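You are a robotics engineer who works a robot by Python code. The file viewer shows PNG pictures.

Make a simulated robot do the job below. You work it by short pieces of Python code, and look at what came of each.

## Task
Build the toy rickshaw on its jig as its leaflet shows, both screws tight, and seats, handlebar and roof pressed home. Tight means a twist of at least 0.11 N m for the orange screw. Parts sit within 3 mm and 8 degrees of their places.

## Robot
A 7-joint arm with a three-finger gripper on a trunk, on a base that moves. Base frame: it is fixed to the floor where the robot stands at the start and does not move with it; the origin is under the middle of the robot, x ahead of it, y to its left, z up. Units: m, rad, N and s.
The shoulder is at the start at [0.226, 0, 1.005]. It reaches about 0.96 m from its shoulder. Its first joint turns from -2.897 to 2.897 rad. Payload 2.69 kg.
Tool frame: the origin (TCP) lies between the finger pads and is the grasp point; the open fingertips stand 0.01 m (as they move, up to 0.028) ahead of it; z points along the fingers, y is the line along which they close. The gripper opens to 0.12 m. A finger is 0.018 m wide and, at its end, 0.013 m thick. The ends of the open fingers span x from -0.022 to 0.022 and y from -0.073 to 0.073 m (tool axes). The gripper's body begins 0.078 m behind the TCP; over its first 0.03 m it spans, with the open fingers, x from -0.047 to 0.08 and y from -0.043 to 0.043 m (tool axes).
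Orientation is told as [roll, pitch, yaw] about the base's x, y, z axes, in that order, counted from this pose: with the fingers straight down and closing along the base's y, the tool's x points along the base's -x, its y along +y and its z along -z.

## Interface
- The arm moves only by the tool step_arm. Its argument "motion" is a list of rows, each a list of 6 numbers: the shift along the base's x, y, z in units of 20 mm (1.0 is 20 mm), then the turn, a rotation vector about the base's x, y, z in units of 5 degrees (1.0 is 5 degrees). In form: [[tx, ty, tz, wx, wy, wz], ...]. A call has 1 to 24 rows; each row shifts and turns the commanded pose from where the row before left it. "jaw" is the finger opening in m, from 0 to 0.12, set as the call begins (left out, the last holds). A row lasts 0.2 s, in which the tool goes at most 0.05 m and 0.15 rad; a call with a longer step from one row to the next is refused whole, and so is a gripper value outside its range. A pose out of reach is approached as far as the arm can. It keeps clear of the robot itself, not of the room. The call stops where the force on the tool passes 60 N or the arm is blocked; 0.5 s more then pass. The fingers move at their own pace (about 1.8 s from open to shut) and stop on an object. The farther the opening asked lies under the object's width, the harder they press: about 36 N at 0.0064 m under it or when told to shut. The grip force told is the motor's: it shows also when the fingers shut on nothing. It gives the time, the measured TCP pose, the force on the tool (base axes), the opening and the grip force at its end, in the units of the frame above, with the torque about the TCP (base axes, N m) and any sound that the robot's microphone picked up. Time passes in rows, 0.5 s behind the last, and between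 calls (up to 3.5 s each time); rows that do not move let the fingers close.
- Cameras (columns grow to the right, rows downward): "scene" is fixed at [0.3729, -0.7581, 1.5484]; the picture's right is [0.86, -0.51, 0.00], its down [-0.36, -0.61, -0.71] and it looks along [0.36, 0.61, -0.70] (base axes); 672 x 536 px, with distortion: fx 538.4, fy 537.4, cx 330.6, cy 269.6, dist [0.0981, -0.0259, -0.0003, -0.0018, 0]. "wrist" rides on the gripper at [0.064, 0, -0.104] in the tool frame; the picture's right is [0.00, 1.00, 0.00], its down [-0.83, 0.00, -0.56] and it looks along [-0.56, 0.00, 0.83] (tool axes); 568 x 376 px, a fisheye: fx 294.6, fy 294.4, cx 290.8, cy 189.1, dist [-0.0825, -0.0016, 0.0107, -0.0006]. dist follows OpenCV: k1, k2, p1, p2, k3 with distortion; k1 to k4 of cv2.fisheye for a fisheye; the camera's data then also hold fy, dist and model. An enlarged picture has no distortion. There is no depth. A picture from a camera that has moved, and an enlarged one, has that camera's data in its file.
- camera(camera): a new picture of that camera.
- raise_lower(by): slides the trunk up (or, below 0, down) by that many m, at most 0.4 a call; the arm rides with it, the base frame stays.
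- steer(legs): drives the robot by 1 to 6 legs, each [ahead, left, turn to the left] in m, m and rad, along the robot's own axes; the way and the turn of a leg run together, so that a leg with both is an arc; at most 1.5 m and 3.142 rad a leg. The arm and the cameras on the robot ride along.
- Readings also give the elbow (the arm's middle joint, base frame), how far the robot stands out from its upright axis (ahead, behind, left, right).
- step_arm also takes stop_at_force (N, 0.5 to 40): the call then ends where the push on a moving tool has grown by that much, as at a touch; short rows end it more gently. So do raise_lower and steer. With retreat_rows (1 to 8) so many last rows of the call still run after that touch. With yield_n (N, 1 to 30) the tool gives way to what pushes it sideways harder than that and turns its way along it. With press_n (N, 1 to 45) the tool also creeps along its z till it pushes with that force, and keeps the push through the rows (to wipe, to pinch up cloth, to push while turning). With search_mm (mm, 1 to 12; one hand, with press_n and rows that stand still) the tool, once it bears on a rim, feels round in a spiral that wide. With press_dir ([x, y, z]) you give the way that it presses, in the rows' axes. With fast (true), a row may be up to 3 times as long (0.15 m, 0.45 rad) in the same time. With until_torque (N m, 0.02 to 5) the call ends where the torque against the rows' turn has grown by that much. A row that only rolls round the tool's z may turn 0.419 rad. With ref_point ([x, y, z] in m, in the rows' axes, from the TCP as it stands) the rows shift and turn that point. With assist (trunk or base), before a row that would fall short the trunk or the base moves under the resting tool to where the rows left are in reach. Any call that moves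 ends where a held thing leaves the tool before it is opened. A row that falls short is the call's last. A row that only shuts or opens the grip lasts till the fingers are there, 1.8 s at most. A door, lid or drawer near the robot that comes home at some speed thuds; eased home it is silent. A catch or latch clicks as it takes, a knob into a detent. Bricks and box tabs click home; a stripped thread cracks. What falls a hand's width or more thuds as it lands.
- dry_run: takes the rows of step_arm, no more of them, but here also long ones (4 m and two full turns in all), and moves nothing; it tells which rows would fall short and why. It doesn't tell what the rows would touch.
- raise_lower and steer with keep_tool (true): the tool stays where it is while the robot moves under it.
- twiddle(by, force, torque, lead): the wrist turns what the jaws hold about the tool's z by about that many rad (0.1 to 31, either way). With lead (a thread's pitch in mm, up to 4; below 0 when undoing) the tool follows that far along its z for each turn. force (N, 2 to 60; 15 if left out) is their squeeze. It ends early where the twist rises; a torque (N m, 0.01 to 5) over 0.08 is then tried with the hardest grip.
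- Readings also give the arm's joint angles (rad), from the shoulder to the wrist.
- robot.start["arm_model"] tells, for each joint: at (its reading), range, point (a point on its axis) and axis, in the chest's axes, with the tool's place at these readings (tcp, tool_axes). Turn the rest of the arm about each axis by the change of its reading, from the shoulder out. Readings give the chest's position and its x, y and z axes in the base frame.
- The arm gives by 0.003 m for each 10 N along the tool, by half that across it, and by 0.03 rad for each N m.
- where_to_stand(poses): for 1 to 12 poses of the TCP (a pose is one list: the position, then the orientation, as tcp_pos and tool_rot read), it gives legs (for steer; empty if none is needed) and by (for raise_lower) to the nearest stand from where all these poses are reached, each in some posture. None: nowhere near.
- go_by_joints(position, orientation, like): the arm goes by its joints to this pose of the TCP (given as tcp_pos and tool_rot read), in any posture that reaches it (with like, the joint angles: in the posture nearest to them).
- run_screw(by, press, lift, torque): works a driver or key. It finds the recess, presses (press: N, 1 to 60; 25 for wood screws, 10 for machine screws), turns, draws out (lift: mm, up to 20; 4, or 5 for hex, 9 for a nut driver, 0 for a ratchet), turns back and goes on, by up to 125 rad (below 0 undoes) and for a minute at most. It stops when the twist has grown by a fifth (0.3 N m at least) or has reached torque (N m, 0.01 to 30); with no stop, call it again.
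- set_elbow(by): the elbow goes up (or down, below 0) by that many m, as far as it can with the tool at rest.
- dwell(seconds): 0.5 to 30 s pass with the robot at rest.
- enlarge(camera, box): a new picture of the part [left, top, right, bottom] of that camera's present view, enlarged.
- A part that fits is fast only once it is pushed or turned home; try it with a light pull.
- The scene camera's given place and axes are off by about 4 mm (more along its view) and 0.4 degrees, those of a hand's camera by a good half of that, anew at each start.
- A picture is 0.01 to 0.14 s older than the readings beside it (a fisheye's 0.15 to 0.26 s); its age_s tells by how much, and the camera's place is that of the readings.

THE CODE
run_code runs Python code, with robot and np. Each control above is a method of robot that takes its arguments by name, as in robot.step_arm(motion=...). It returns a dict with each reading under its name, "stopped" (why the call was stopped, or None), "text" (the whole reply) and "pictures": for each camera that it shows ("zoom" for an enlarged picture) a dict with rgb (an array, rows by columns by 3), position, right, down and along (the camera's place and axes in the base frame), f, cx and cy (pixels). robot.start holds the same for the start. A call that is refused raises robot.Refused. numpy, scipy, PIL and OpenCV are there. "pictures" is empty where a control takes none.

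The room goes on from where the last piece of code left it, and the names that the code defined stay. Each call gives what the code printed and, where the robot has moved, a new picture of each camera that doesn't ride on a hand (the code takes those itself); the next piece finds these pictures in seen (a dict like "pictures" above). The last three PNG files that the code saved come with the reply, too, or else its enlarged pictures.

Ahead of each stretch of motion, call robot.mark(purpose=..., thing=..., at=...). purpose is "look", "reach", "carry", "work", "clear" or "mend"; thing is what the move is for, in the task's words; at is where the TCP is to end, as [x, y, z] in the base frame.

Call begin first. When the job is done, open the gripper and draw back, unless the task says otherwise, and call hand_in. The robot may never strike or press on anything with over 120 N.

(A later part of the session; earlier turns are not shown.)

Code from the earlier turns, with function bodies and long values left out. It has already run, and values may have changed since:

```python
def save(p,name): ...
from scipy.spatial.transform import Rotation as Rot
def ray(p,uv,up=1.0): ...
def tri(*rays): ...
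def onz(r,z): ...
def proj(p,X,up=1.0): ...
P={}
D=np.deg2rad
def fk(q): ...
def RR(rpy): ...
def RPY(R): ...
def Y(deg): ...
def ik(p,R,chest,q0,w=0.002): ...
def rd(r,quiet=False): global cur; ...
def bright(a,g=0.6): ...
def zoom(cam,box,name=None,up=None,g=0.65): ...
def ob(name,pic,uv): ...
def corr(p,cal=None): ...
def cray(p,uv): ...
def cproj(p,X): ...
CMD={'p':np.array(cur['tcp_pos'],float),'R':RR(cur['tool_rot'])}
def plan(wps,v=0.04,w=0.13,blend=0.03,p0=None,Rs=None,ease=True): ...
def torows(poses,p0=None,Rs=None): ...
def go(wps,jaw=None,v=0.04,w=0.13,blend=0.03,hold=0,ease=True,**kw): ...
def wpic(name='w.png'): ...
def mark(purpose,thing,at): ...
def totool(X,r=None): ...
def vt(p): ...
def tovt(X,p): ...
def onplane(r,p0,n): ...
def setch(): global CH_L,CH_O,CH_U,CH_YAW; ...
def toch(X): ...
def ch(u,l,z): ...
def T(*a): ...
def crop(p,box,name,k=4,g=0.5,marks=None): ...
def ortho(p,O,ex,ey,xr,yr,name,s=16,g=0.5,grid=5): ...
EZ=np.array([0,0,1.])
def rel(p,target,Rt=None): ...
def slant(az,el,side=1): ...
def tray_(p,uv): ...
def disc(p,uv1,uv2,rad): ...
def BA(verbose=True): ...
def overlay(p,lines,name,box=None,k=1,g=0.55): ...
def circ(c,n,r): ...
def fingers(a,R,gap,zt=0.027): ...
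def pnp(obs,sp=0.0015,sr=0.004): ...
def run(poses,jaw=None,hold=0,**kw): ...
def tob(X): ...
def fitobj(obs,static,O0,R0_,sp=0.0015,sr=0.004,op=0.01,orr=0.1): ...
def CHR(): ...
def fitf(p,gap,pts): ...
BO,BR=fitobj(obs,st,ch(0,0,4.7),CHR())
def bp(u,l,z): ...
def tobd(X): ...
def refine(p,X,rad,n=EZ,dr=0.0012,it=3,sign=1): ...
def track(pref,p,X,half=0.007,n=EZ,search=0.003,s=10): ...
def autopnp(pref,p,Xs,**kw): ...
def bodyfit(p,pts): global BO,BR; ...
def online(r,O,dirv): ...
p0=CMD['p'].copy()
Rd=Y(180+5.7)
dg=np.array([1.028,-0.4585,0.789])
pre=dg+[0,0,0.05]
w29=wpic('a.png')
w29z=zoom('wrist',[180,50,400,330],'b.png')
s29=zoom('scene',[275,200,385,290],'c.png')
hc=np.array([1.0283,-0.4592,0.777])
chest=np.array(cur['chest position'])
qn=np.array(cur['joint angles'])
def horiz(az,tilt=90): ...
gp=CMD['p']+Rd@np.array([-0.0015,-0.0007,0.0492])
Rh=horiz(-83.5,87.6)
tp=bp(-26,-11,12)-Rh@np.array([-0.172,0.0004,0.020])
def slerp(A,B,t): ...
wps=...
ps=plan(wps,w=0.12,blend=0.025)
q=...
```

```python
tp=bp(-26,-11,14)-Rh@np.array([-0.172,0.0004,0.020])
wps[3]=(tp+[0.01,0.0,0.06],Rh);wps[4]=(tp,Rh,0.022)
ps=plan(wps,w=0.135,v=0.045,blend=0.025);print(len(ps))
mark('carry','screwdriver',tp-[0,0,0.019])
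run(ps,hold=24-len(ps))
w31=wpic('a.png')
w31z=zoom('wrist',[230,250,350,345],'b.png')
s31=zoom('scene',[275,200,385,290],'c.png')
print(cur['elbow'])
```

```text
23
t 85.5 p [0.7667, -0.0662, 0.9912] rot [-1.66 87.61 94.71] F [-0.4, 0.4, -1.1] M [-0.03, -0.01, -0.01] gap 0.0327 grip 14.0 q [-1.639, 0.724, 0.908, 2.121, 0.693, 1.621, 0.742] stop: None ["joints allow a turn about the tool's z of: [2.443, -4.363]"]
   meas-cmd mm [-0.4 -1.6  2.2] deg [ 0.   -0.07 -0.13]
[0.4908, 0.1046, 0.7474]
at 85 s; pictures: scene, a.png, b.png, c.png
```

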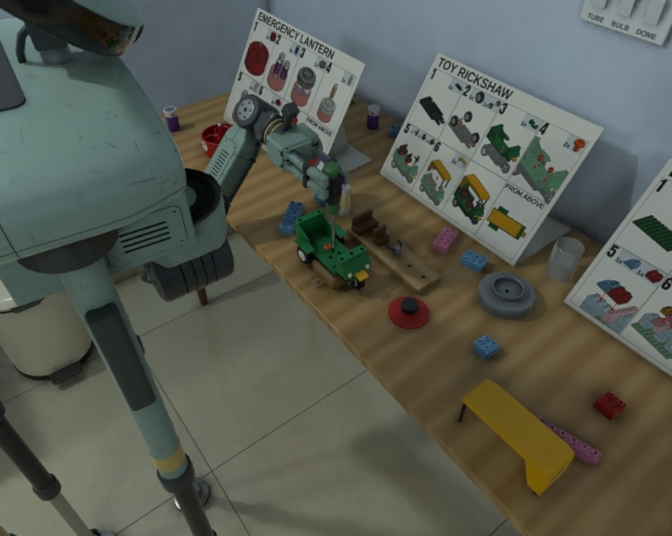

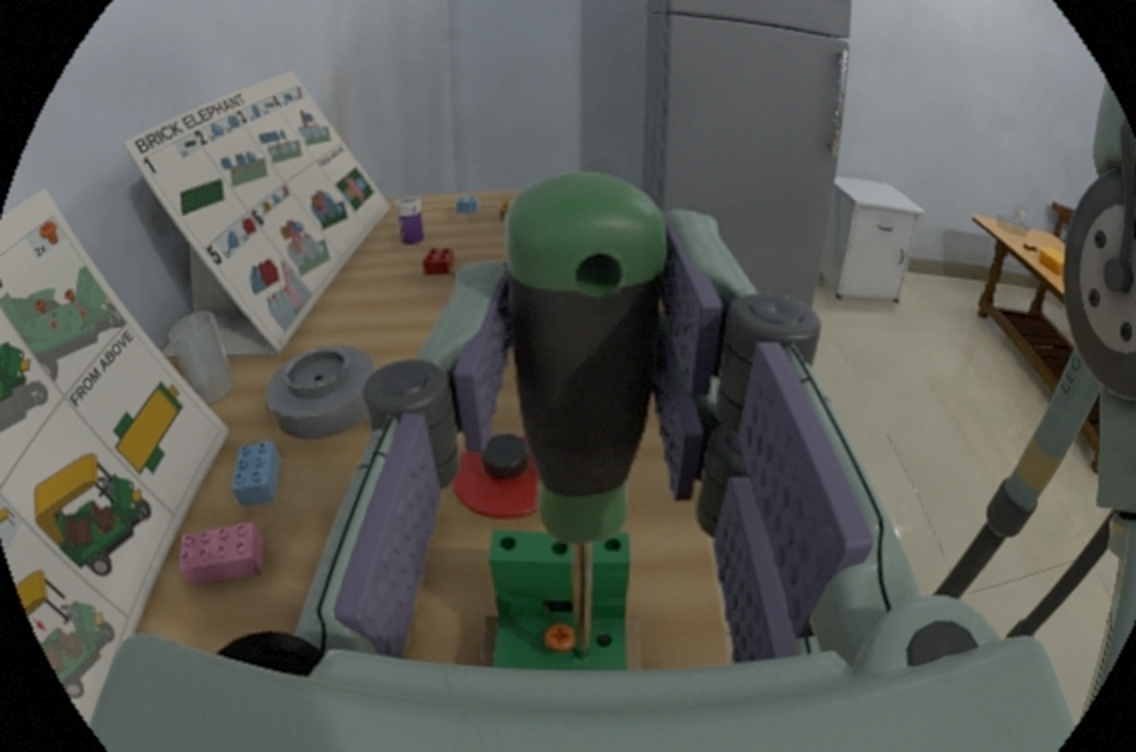

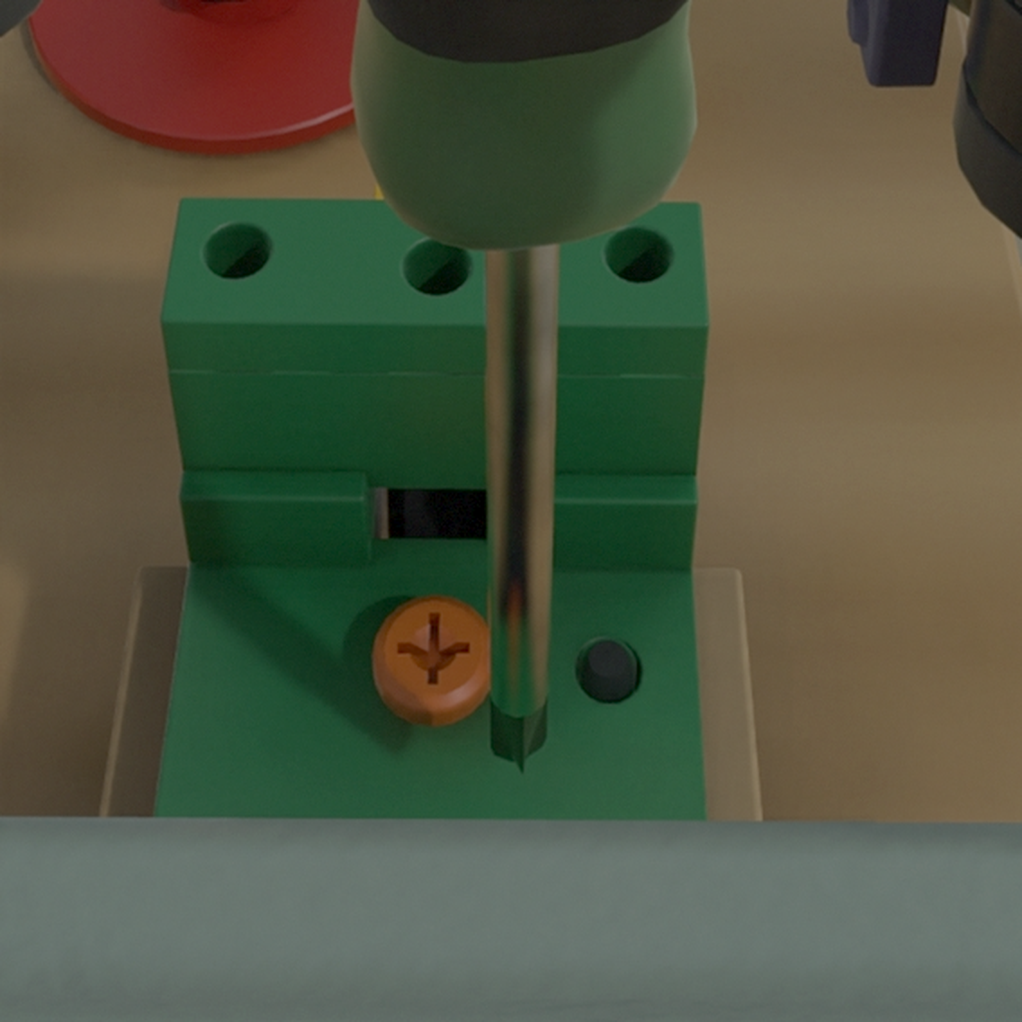

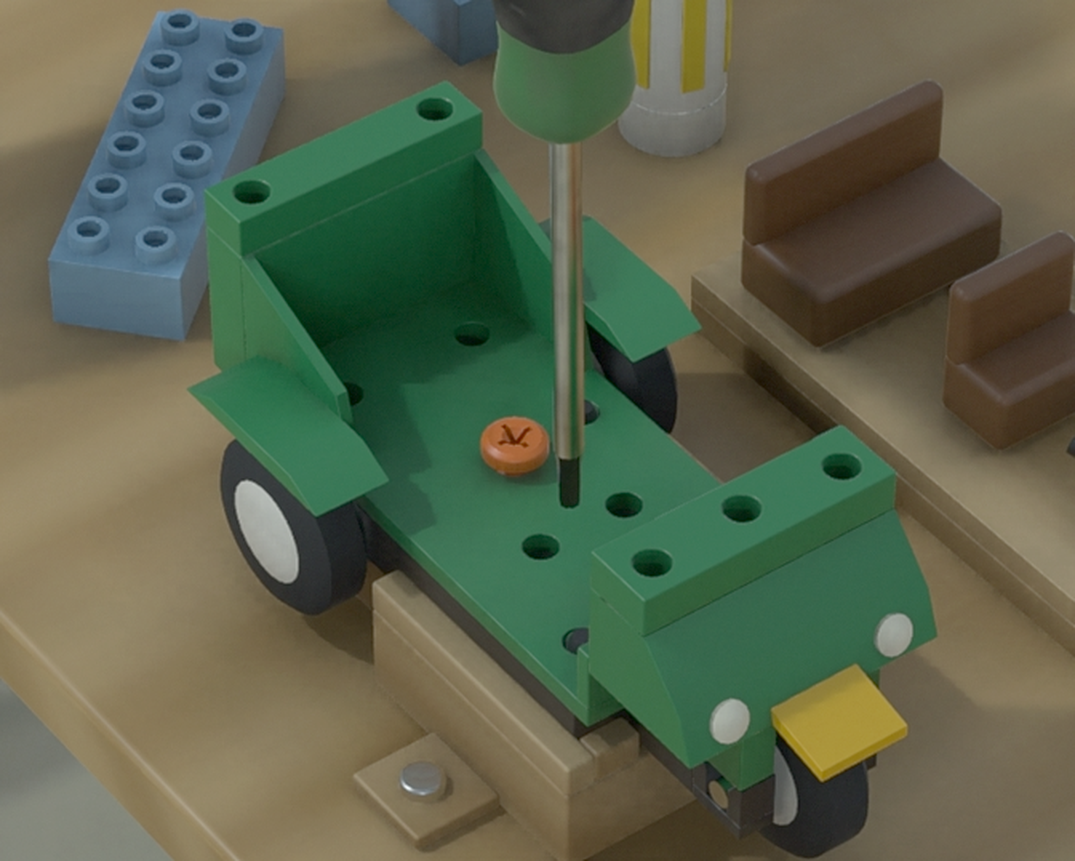

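```python
a,R=pnp([(w31z,(238,250.5),bp(29,24,45)),(w31z,(437.5,266.5),bp(27,0,45)),(w31z,(639,254.5),bp(29,-24,45)),(w31z,(608,669),bp(2,-21,0)),(w31z,(162,321),bp(19,32,45)),(w31z,(709,326),bp(19,-32,45))])
print('front screw top',online(cray(w31z,(433.5,648.5)),bp(0,0,0),EZ))
def axis2(p1,uv1a,uv1b,p2,uv2a,uv2b):
    o1,a1=cray(p1,uv1a);_,b1=cray(p1,uv1b);o2,a2=cray(p2,uv2a);_,b2=cray(p2,uv2b)
    n1=np.cross(a1,b1);n1/=np.linalg.norm(n1);n2=np.cross(a2,b2);n2/=np.linalg.norm(n2)
    d=np.cross(n1,n2);print('plane angle',round(np.rad2deg(np.arcsin(np.linalg.norm(d))),1));d/=np.linalg.norm(d)
    if d[2]<0:d=-d
    return onplane((o2,b2),o1,n1),d
tip,dax=axis2(w31z,(523,255),(519,710),s31,(565.5,150),(570,506))
print(tobd(tip),dax@BR,tovt(tip,w31z),tovt(tip+0.172*dax,w31z),tobd(tip+0.172*dax))
print(tobd(T((w31z,(519,700)),(s31,(569,452)))[0]))
s31h=zoom('scene',[280,130,385,215],'a.png')
```

```text
pnp [-0.04 -1.79  4.43 -3.56  0.2  -1.9 ] res [1.3 0.3 1.2 0.9 1.1 0.3] tool [ 0.768  -0.0673  0.9955] [-1.18 87.84 95.09] vt-cmd [ 0.8 -2.6  6.4]
front screw top (np.float64(8.206822711590567), np.float64(0.17276261817333613))
plane angle 36.1
[-16.7 -10.2  18.4] [-0.0214 -0.0036  0.9998] [-0.1739  0.0003  0.026 ] [-0.0022  0.0006  0.0159] [-20.4 -10.8 190.3]
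[-18.3  -9.9  32.1]
at 85 s; pictures: a.png
```

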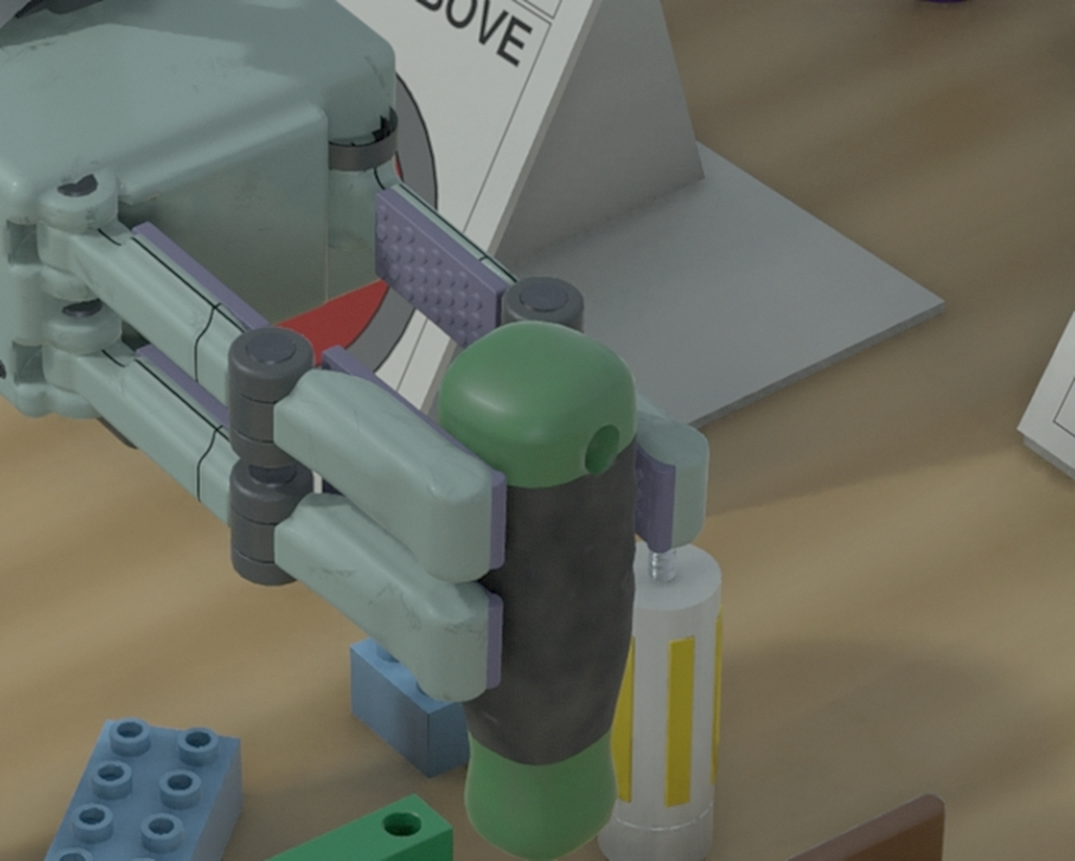

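```python
t0=onplane(cray(s31,(570,506)),bp(0,-10.8,0),BR[:,1]);print(tobd(t0))
dl=bp(-26,-11,3.5)-t0
go([(CMD['p']+dl,None)],v=0.006,hold=2)
w32z=zoom('wrist',[230,250,350,345],'a.png')
s32=zoom('scene',[280,205,385,290],'b.png')
```

```text
[-15.9 -10.8  19.3]
t 86.9 p [0.7668, -0.0555, 0.9738] rot [-1.66 87.49 94.71] F [-0.4, 0.0, -0.8] M [0.0, -0.01, 0.01] gap 0.0327 grip 13.8 q [-1.672, 0.702, 0.937, 2.091, 0.702, 1.665, 0.78] stop: None ['mean force: [0.14, 0.45, -0.62]', "joints allow a turn about the tool's z of: [2.443, -4.538]"]
   meas-cmd mm [ 0.9 -0.9  0.6] deg [ 0.12 -0.06 -0.13]
at 87 s; pictures: scene, a.png, b.png
```

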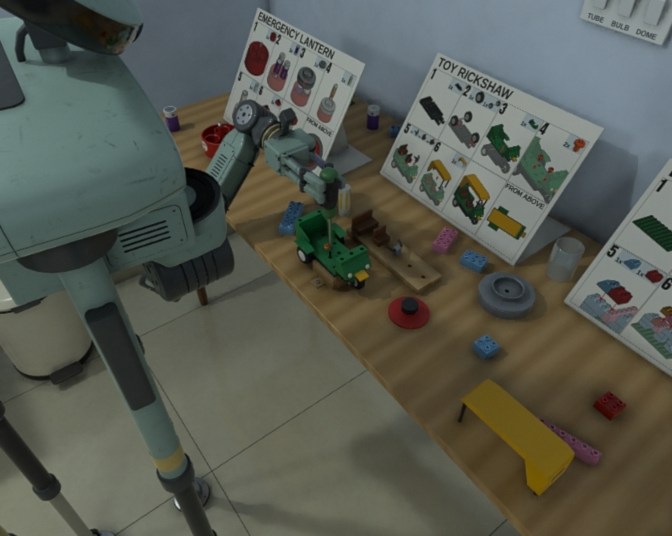

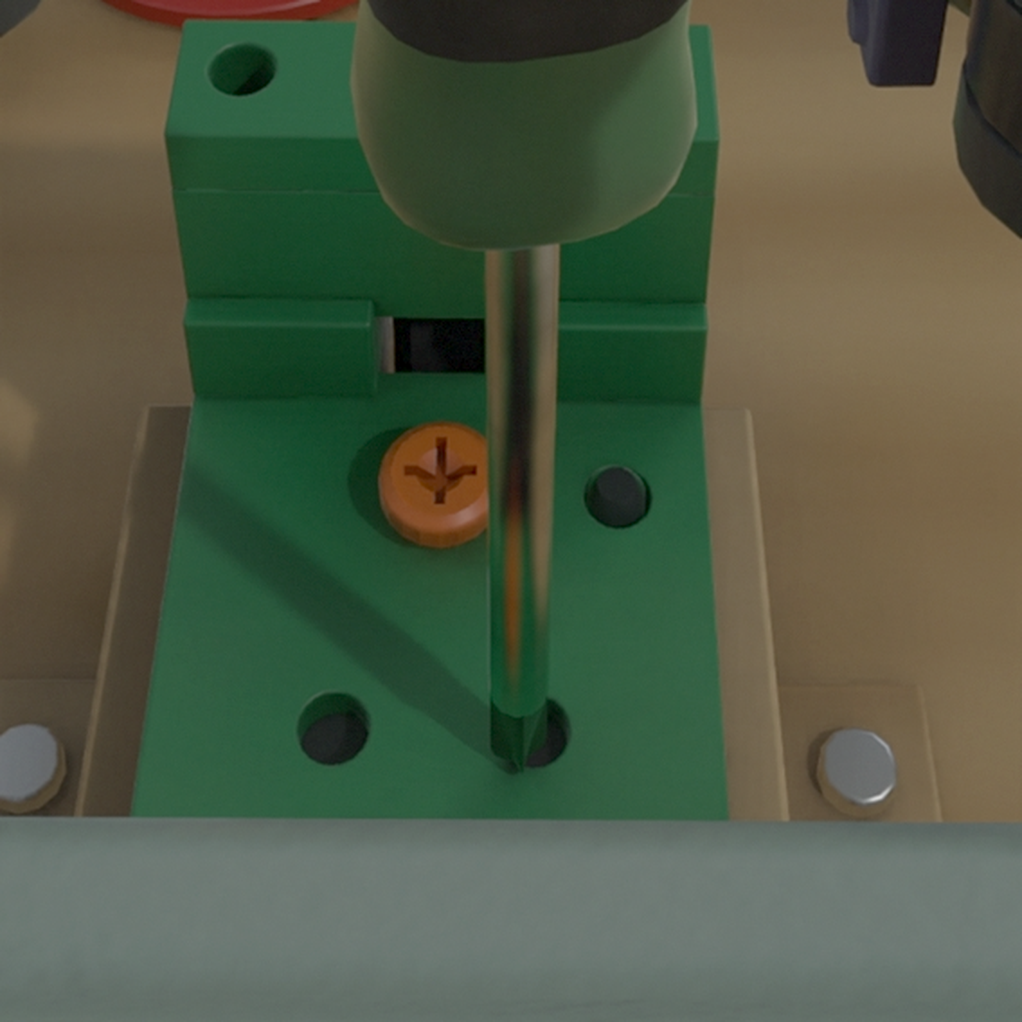

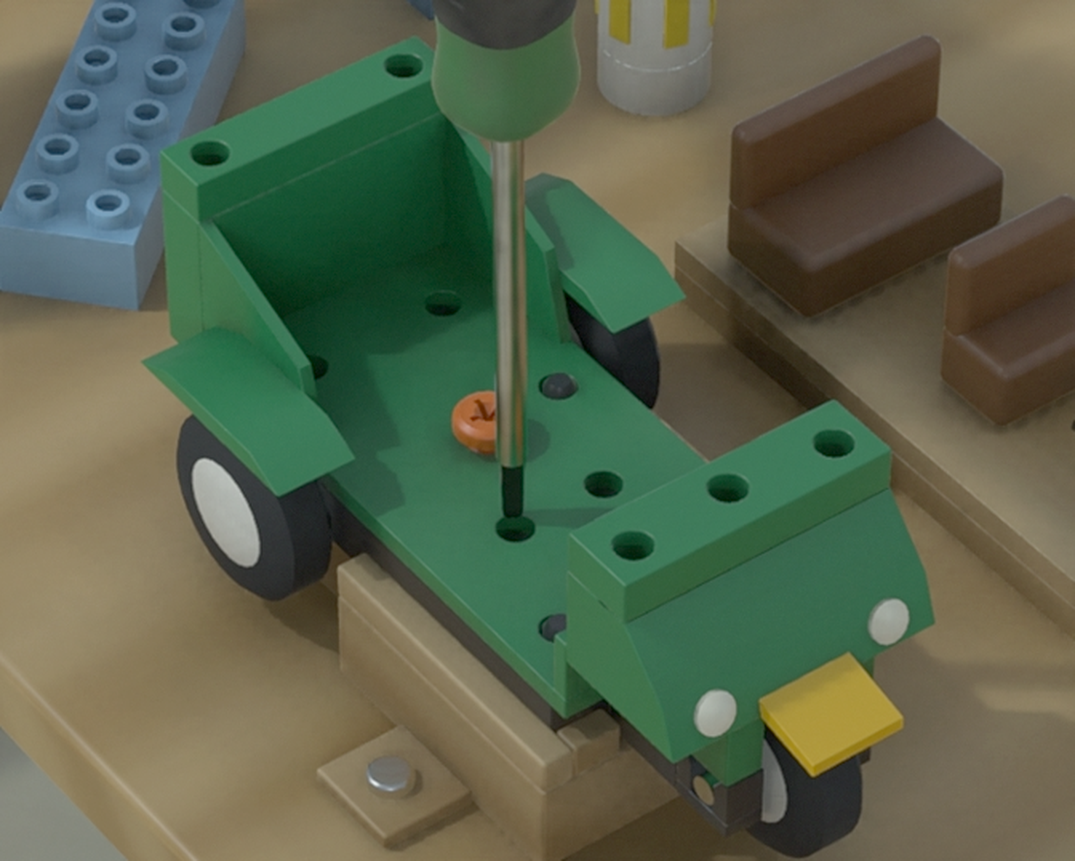

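```python
a,R=pnp([(w32z,(243,69),bp(29,24,45)),(w32z,(618.5,496),bp(2,-21,0)),(w32z,(333.5,728.5),bp(-26,11,0)),(w32z,(535,731),bp(-26,-11,0)),(w32z,(166,133),bp(19,32,45)),(w32z,(719,139),bp(19,-32,45)),(w32z,(860,766),P['bolt'])])
print('front screw top',online(cray(w32z,(440.5,470.5)),bp(0,0,0),EZ))
tip,dax=axis2(w32z,(523,255),(519,710),s32,(507.5,148),(513,516))
print(tobd(tip),dax@BR,tovt(tip,w32z),tovt(tip+0.172*dax,w32z))
X,e=T((w32z,(519,692)),(s32,(511.5,459)));print(tobd(X),e,tobd(X-0.0155*dax))
tip=(tip+X-0.0155*dax)/2
dl=bp(-26,-11,-5.5)-tip;p0=CMD['p'].copy();print(dl)
assert np.linalg.norm(dl[:2])<0.005
go([(p0+[dl[0],dl[1],0],None),(p0+dl,None)],v=0.0018,blend=0,stop_at_force=2.2,ease=False)
w33z=zoom('wrist',[230,250,350,345],'a.png')
s33=zoom('scene',[280,205,385,290],'b.png')
```

```text
pnp [ 1.19 -3.2   0.45 -2.27 -2.46  0.53] res [0.  0.9 2.  1.9 2.8 1.8 1.4] tool [ 0.7675 -0.0572  0.9748] [-4.02 87.77 92.24] vt-cmd [ 1.6 -2.6  1.6]
front screw top (np.float64(8.376696659785354), np.float64(0.21761728115806678))
plane angle 35.7
[-29.1  -9.3   0.1] [-0.0142 -0.0056  0.9999] [-0.1715  0.0003  0.0237] [0.0003 0.0006 0.0147]
[-29.8  -9.3  15.2] [0.06 0.06] [-29.5  -9.2  -0.3]
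[-0.0014 -0.0035 -0.0054]
t 88.4 p [0.7655, -0.0575, 0.9688] rot [-1.66 87.66 94.48] F [0.3, 0.1, -1.0] M [0.01, 0.02, -0.02] gap 0.0327 grip 13.8 q [-1.681, 0.684, 0.946, 2.101, 0.712, 1.672, 0.782] stop: None ["joints allow a turn about the tool's z of: [2.443, -4.538]"]
   meas-cmd mm [1.  0.6 1. ] deg [-0.06 -0.07 -0.36]
at 88 s; pictures: scene, a.png, b.png
```

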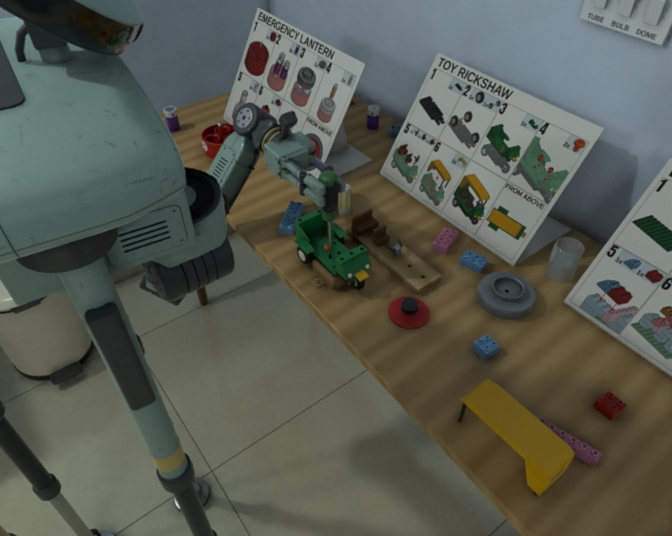

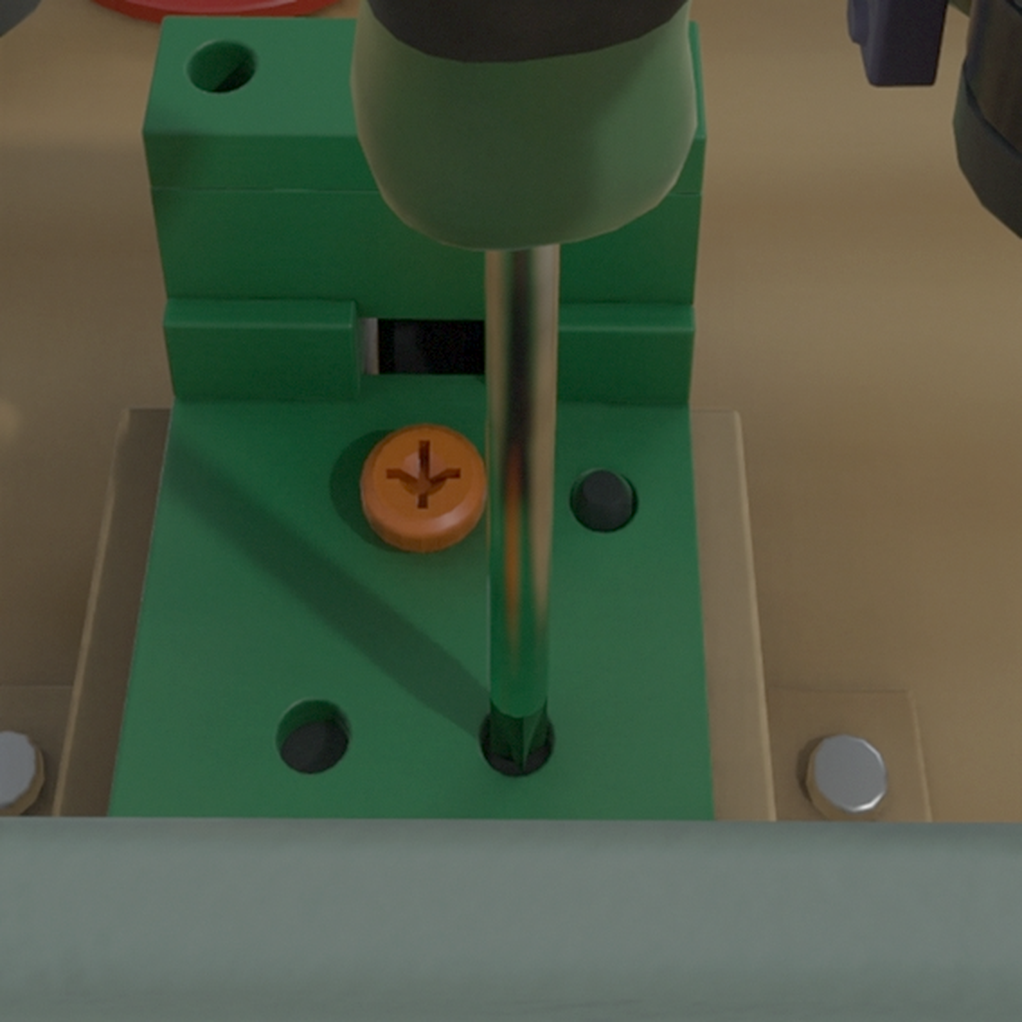

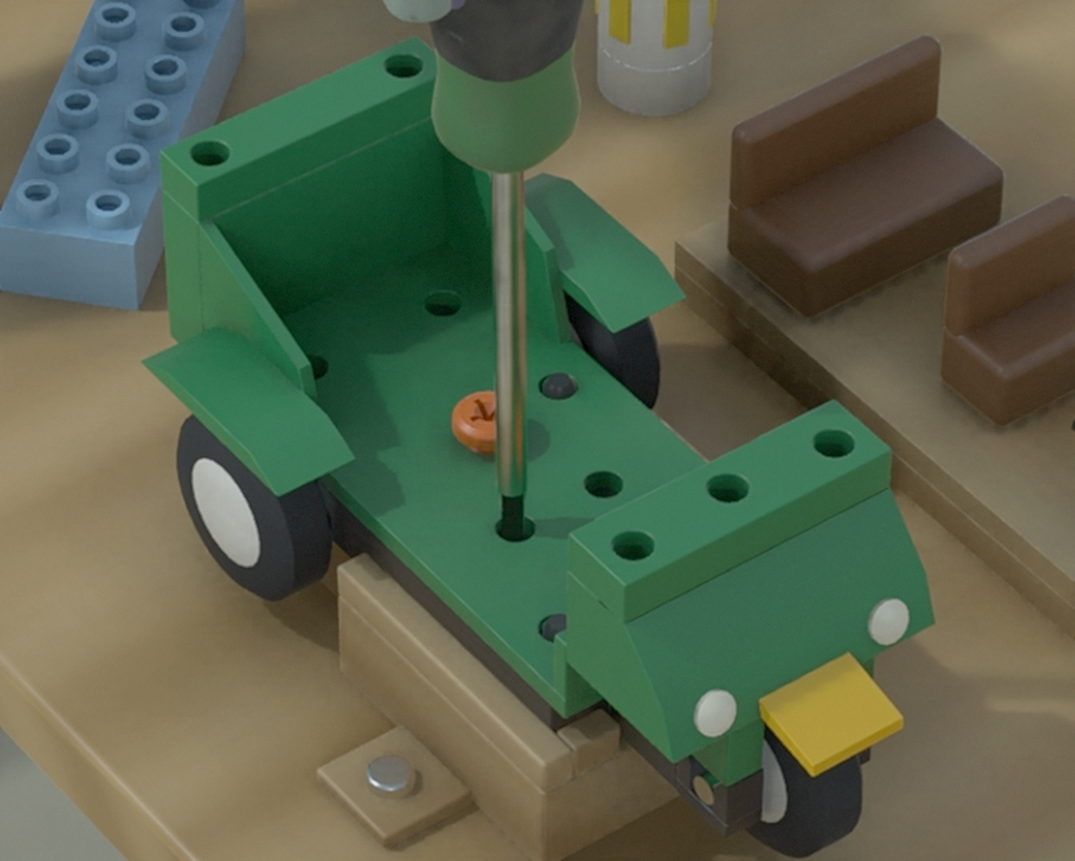

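```python
Ct=np.array([0,0,0.013]);C0=CMD['p']+CMD['R']@Ct;Rv=horiz(-83.5,0)
C1=np.r_[bp(-27,-11,0)[:2]+(Rv@np.array([0,-0.0007,0]))[:2]+[-0.0005,0],C0[2]-0.0005];print(C0,C1)
def piv(t): 
    Rr=horiz(-83.5,87.6*(1-t));return (C0+(C1-C0)*t-Rr@Ct,Rr)
mark('work','screwdriver',piv(1)[0])
run([piv(t) for t in [0.02,0.06,0.11,0.16,0.21,0.26,0.31,0.36,0.41,0.46,0.5,0.52]],hold=1)
w34=wpic('a.png')
s34=zoom('scene',[240,120,420,290],'b.png')
print(cur['elbow'])
```

```text
[ 0.766  -0.071   0.9673] [ 0.7683 -0.0763  0.9668]
t 91.2 p [0.7683, -0.0658, 0.9778] rot [ 0.69 42.11 96.83] F [-0.1, 0.3, -0.2] M [-0.06, 0.1, 0.02] gap 0.0319 grip 9.7 q [-1.597, 1.271, 0.923, 2.187, 0.871, 1.744, 0.665] stop: None ["joints allow a turn about the tool's z of: [2.443, -2.443]"]
   meas-cmd mm [ 2.1 -0.7  1.2] deg [-0.12  0.5  -0.13]
[0.5007, 0.1998, 0.9202]
at 91 s; pictures: scene, a.png, b.png
```

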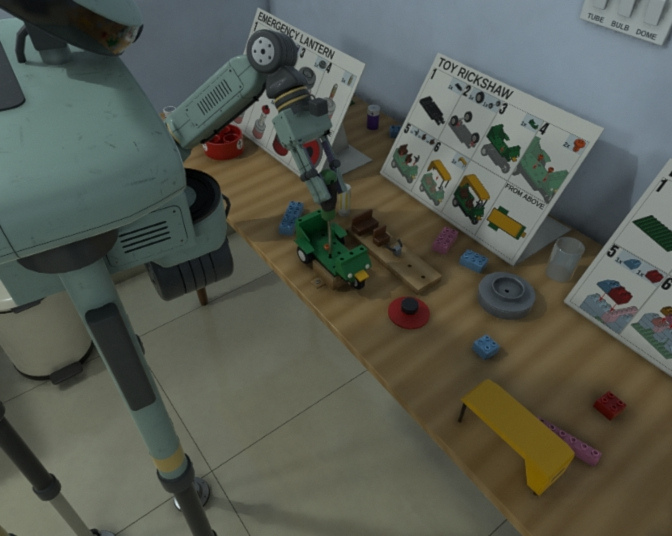

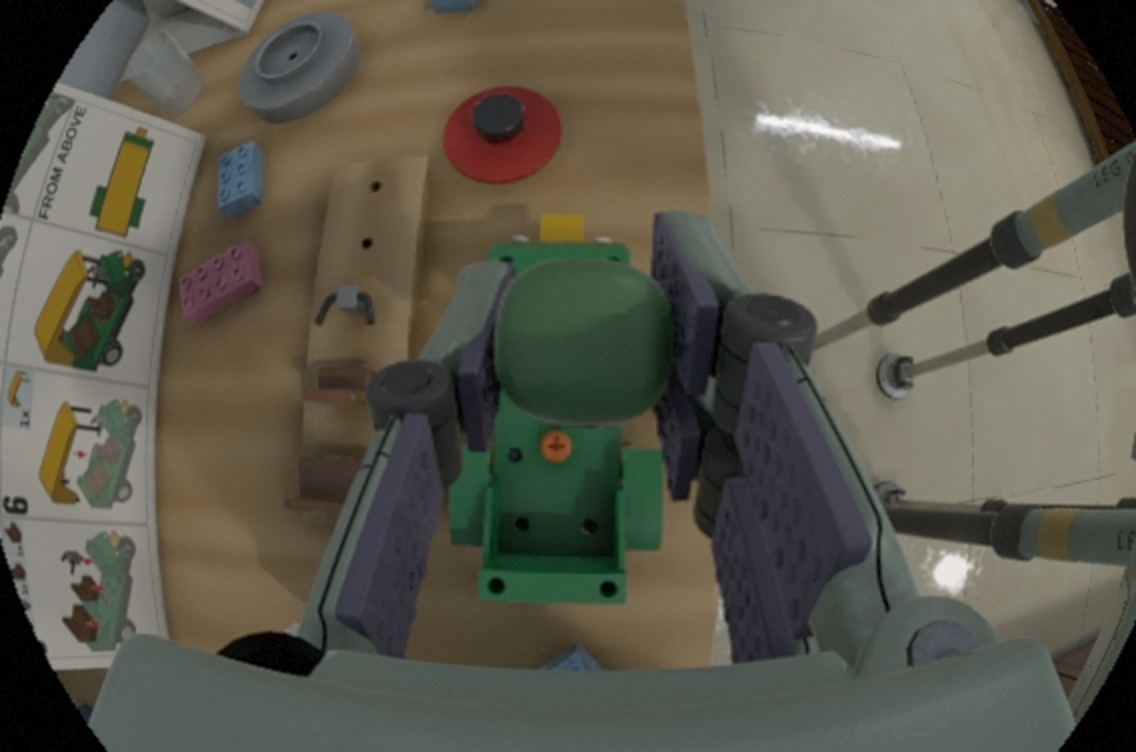

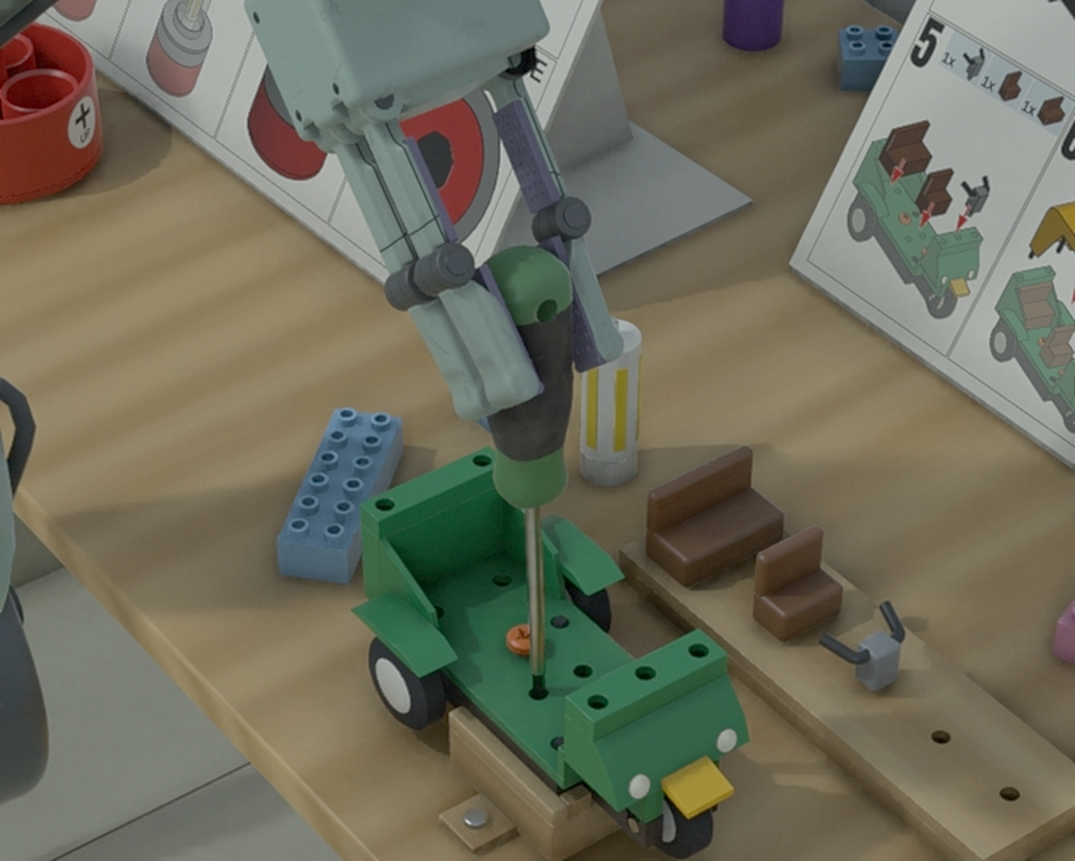

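```python
def axis_in_tool(p,uvs,a,R,y=0.0005):
    return [(onplane(cray(p,uv),a+R[:,1]*y,R[:,1])-a)@R for uv in uvs]
a=CMD['p']+[0.0012,-0.0005,0.0008];R=RR(cur['tool_rot'])
q=axis_in_tool(s34,[(530,470),(537.5,670)],a,R);d=q[0]-q[1];d/=np.linalg.norm(d);print(q,d,'crosses x=0 at z',q[0][2]-q[0][0]/d[0]*d[2])
run([piv(t) for t in [0.545,0.59,0.64,0.69,0.74,0.79,0.84,0.89,0.93,0.965,0.99,1.0]],hold=2)
w35=wpic('a.png')
w35z=zoom('wrist',[200,30,380,230],'b.png')
s35=zoom('scene',[270,150,400,285],'c.png')
print(cur['elbow'])
```

```text
[array([-0.0382,  0.0005,  0.0526]), array([-0.0982,  0.0005,  0.1279])] [ 0.6235  0.     -0.7818] crosses x=0 at z 0.004717018613548056
t 94.0 p [0.7684, -0.0757, 0.9804] rot [ 0.23 -0.29 96.54] F [0.1, 0.3, -0.6] M [-0.01, 0.01, -0.01] gap 0.031 grip 8.9 q [-1.485, 1.859, 1.021, 2.272, 0.988, 1.778, 0.527] stop: None ['mean force: [-0.2, 0.0, -0.74]', "joints allow a turn about the tool's z of: [2.618, -0.349]"]
   meas-cmd mm [0.1 0.6 0.6] deg [0.26 0.26 0.04]
[0.5394, 0.1828, 1.1238]
at 94 s; pictures: scene, a.png, b.png, c.png
```

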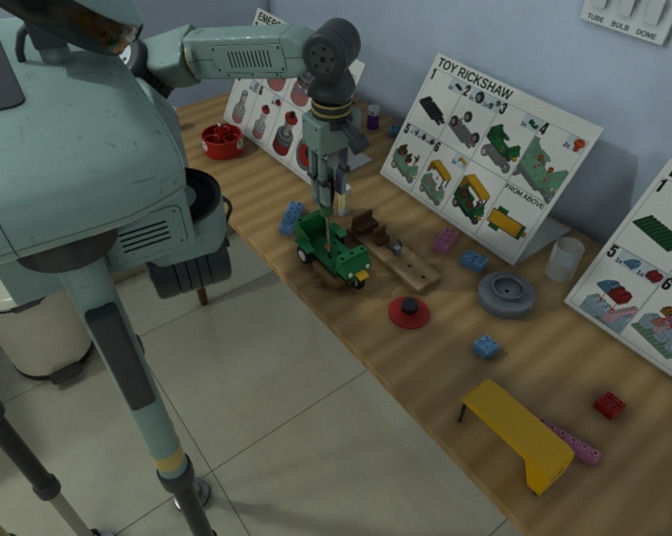

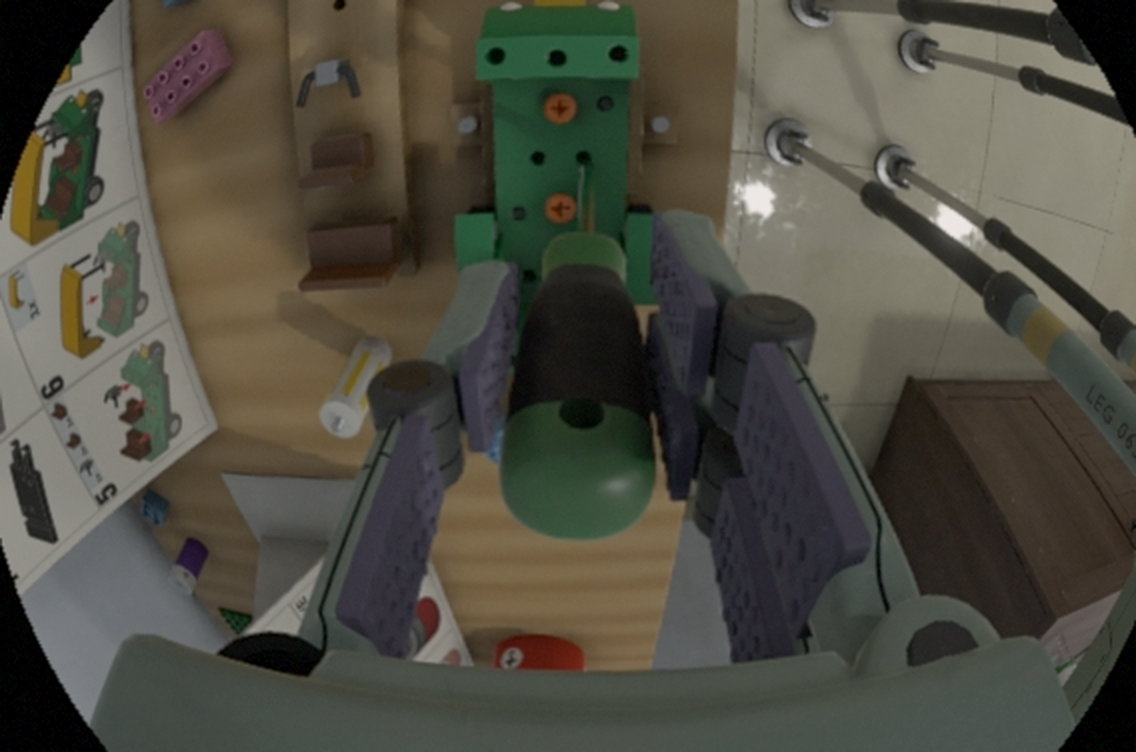

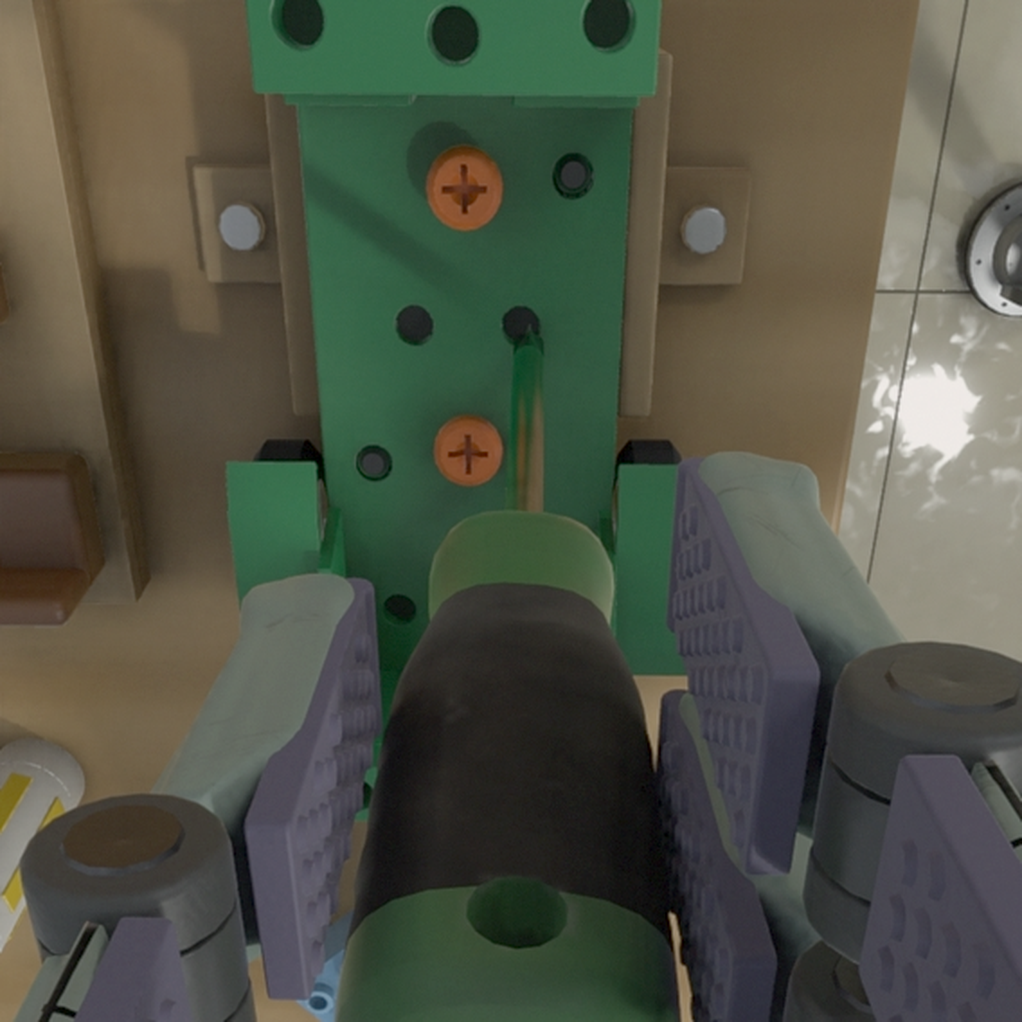

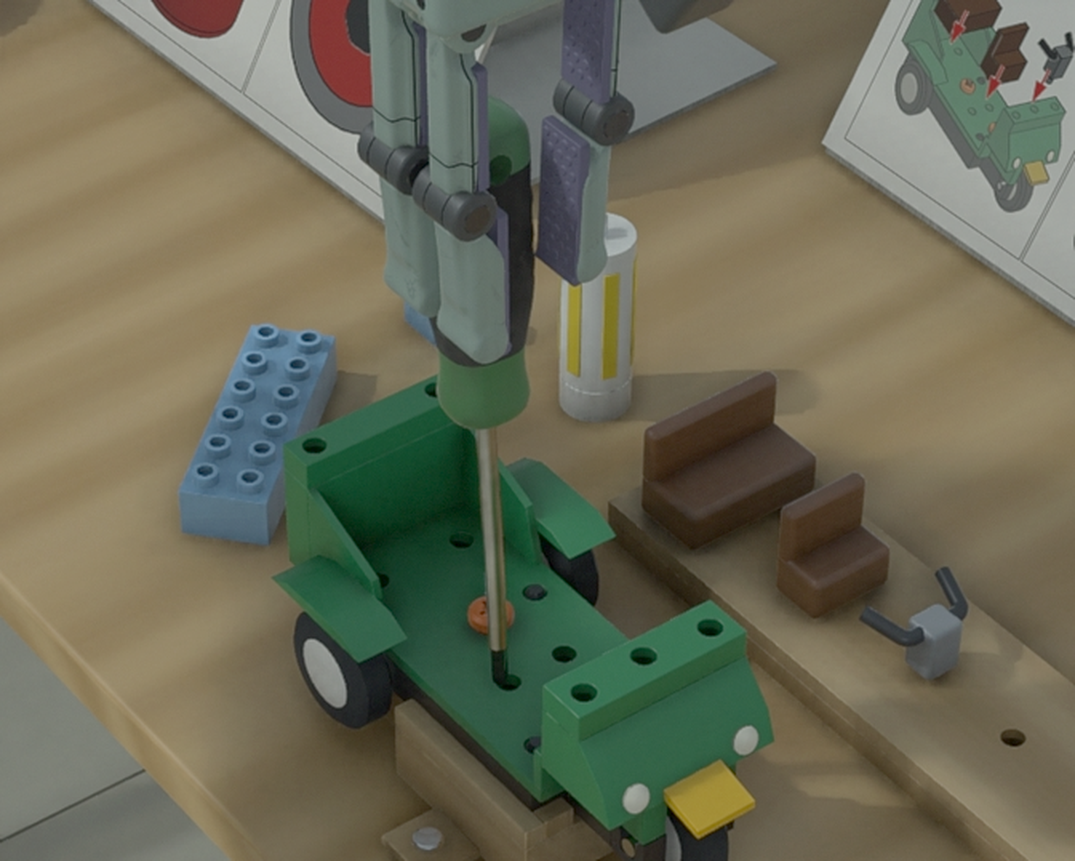

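```python
s35b=zoom('scene',[280,205,385,290],'a.png')
s35c=zoom('scene',[280,145,385,230],'b.png')
w35y=zoom('wrist',[190,100,390,300],'c.png')
bodyfit(s35,{'b_F3':(710.5,627.5),'b_F2':(644,656),'b_F1':(583,692.5),'b_R1':(314,445.5),'b_bench2':(461.5,540),'b_s2':(563.5,654)})
a,R=pnp([(w35z,(298.5,19),bp(29,24,45)),(w35z,(453.5,34.5),bp(27,0,45)),(w35z,(610,21),bp(29,-24,45)),(w35z,(573,175.5),bp(2,-21,0)),(w35z,(414,326),bp(-26,11,0)),(w35z,(374.5,463),bp(-55,21,0)),(w35z,(399.5,609),bp(-90.1,17,0)),(w35z,(239.5,227.5),P['bolt2']),(w35z,(706,230),P['bolt'])])
tip,dax=axis2(w35z,(525.5,505),(528.5,350),s35,(486,435),(500.5,684))
print(tobd(tip),dax@BR,tovt(tip,w35z),tovt(tip+0.172*dax,w35z))
print('front',tobd(onz(cray(w35z,(464,189.5)),bp(0,0,7.6)[2])),'rear',tobd(onz(cray(w35z,(468,454)),bp(0,0,7.3)[2])))
```

```text
body moved [0.67 0.32 4.02] res 0.8
pnp [ 0.76 -0.35 -1.07  3.67  1.3   0.22] res [0.9 0.5 0.9 0.4 1.3 0.2 1.5 1.5 1.7] tool [ 0.7696 -0.0762  0.9799] [ 0.31 -0.41 96.46] vt-cmd [1.4 0.1 0.1]
plane angle 33.8
[-27.9 -12.7  -1.4] [-0.0957  0.0129  0.9953] [0.0001 0.0017 0.1789] [-0.0174  0.0002  0.0078]
front [0.4 0.1 7.6] rear [-50.5   0.1   7.3]
at 94 s; pictures: a.png, b.png, c.png
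```

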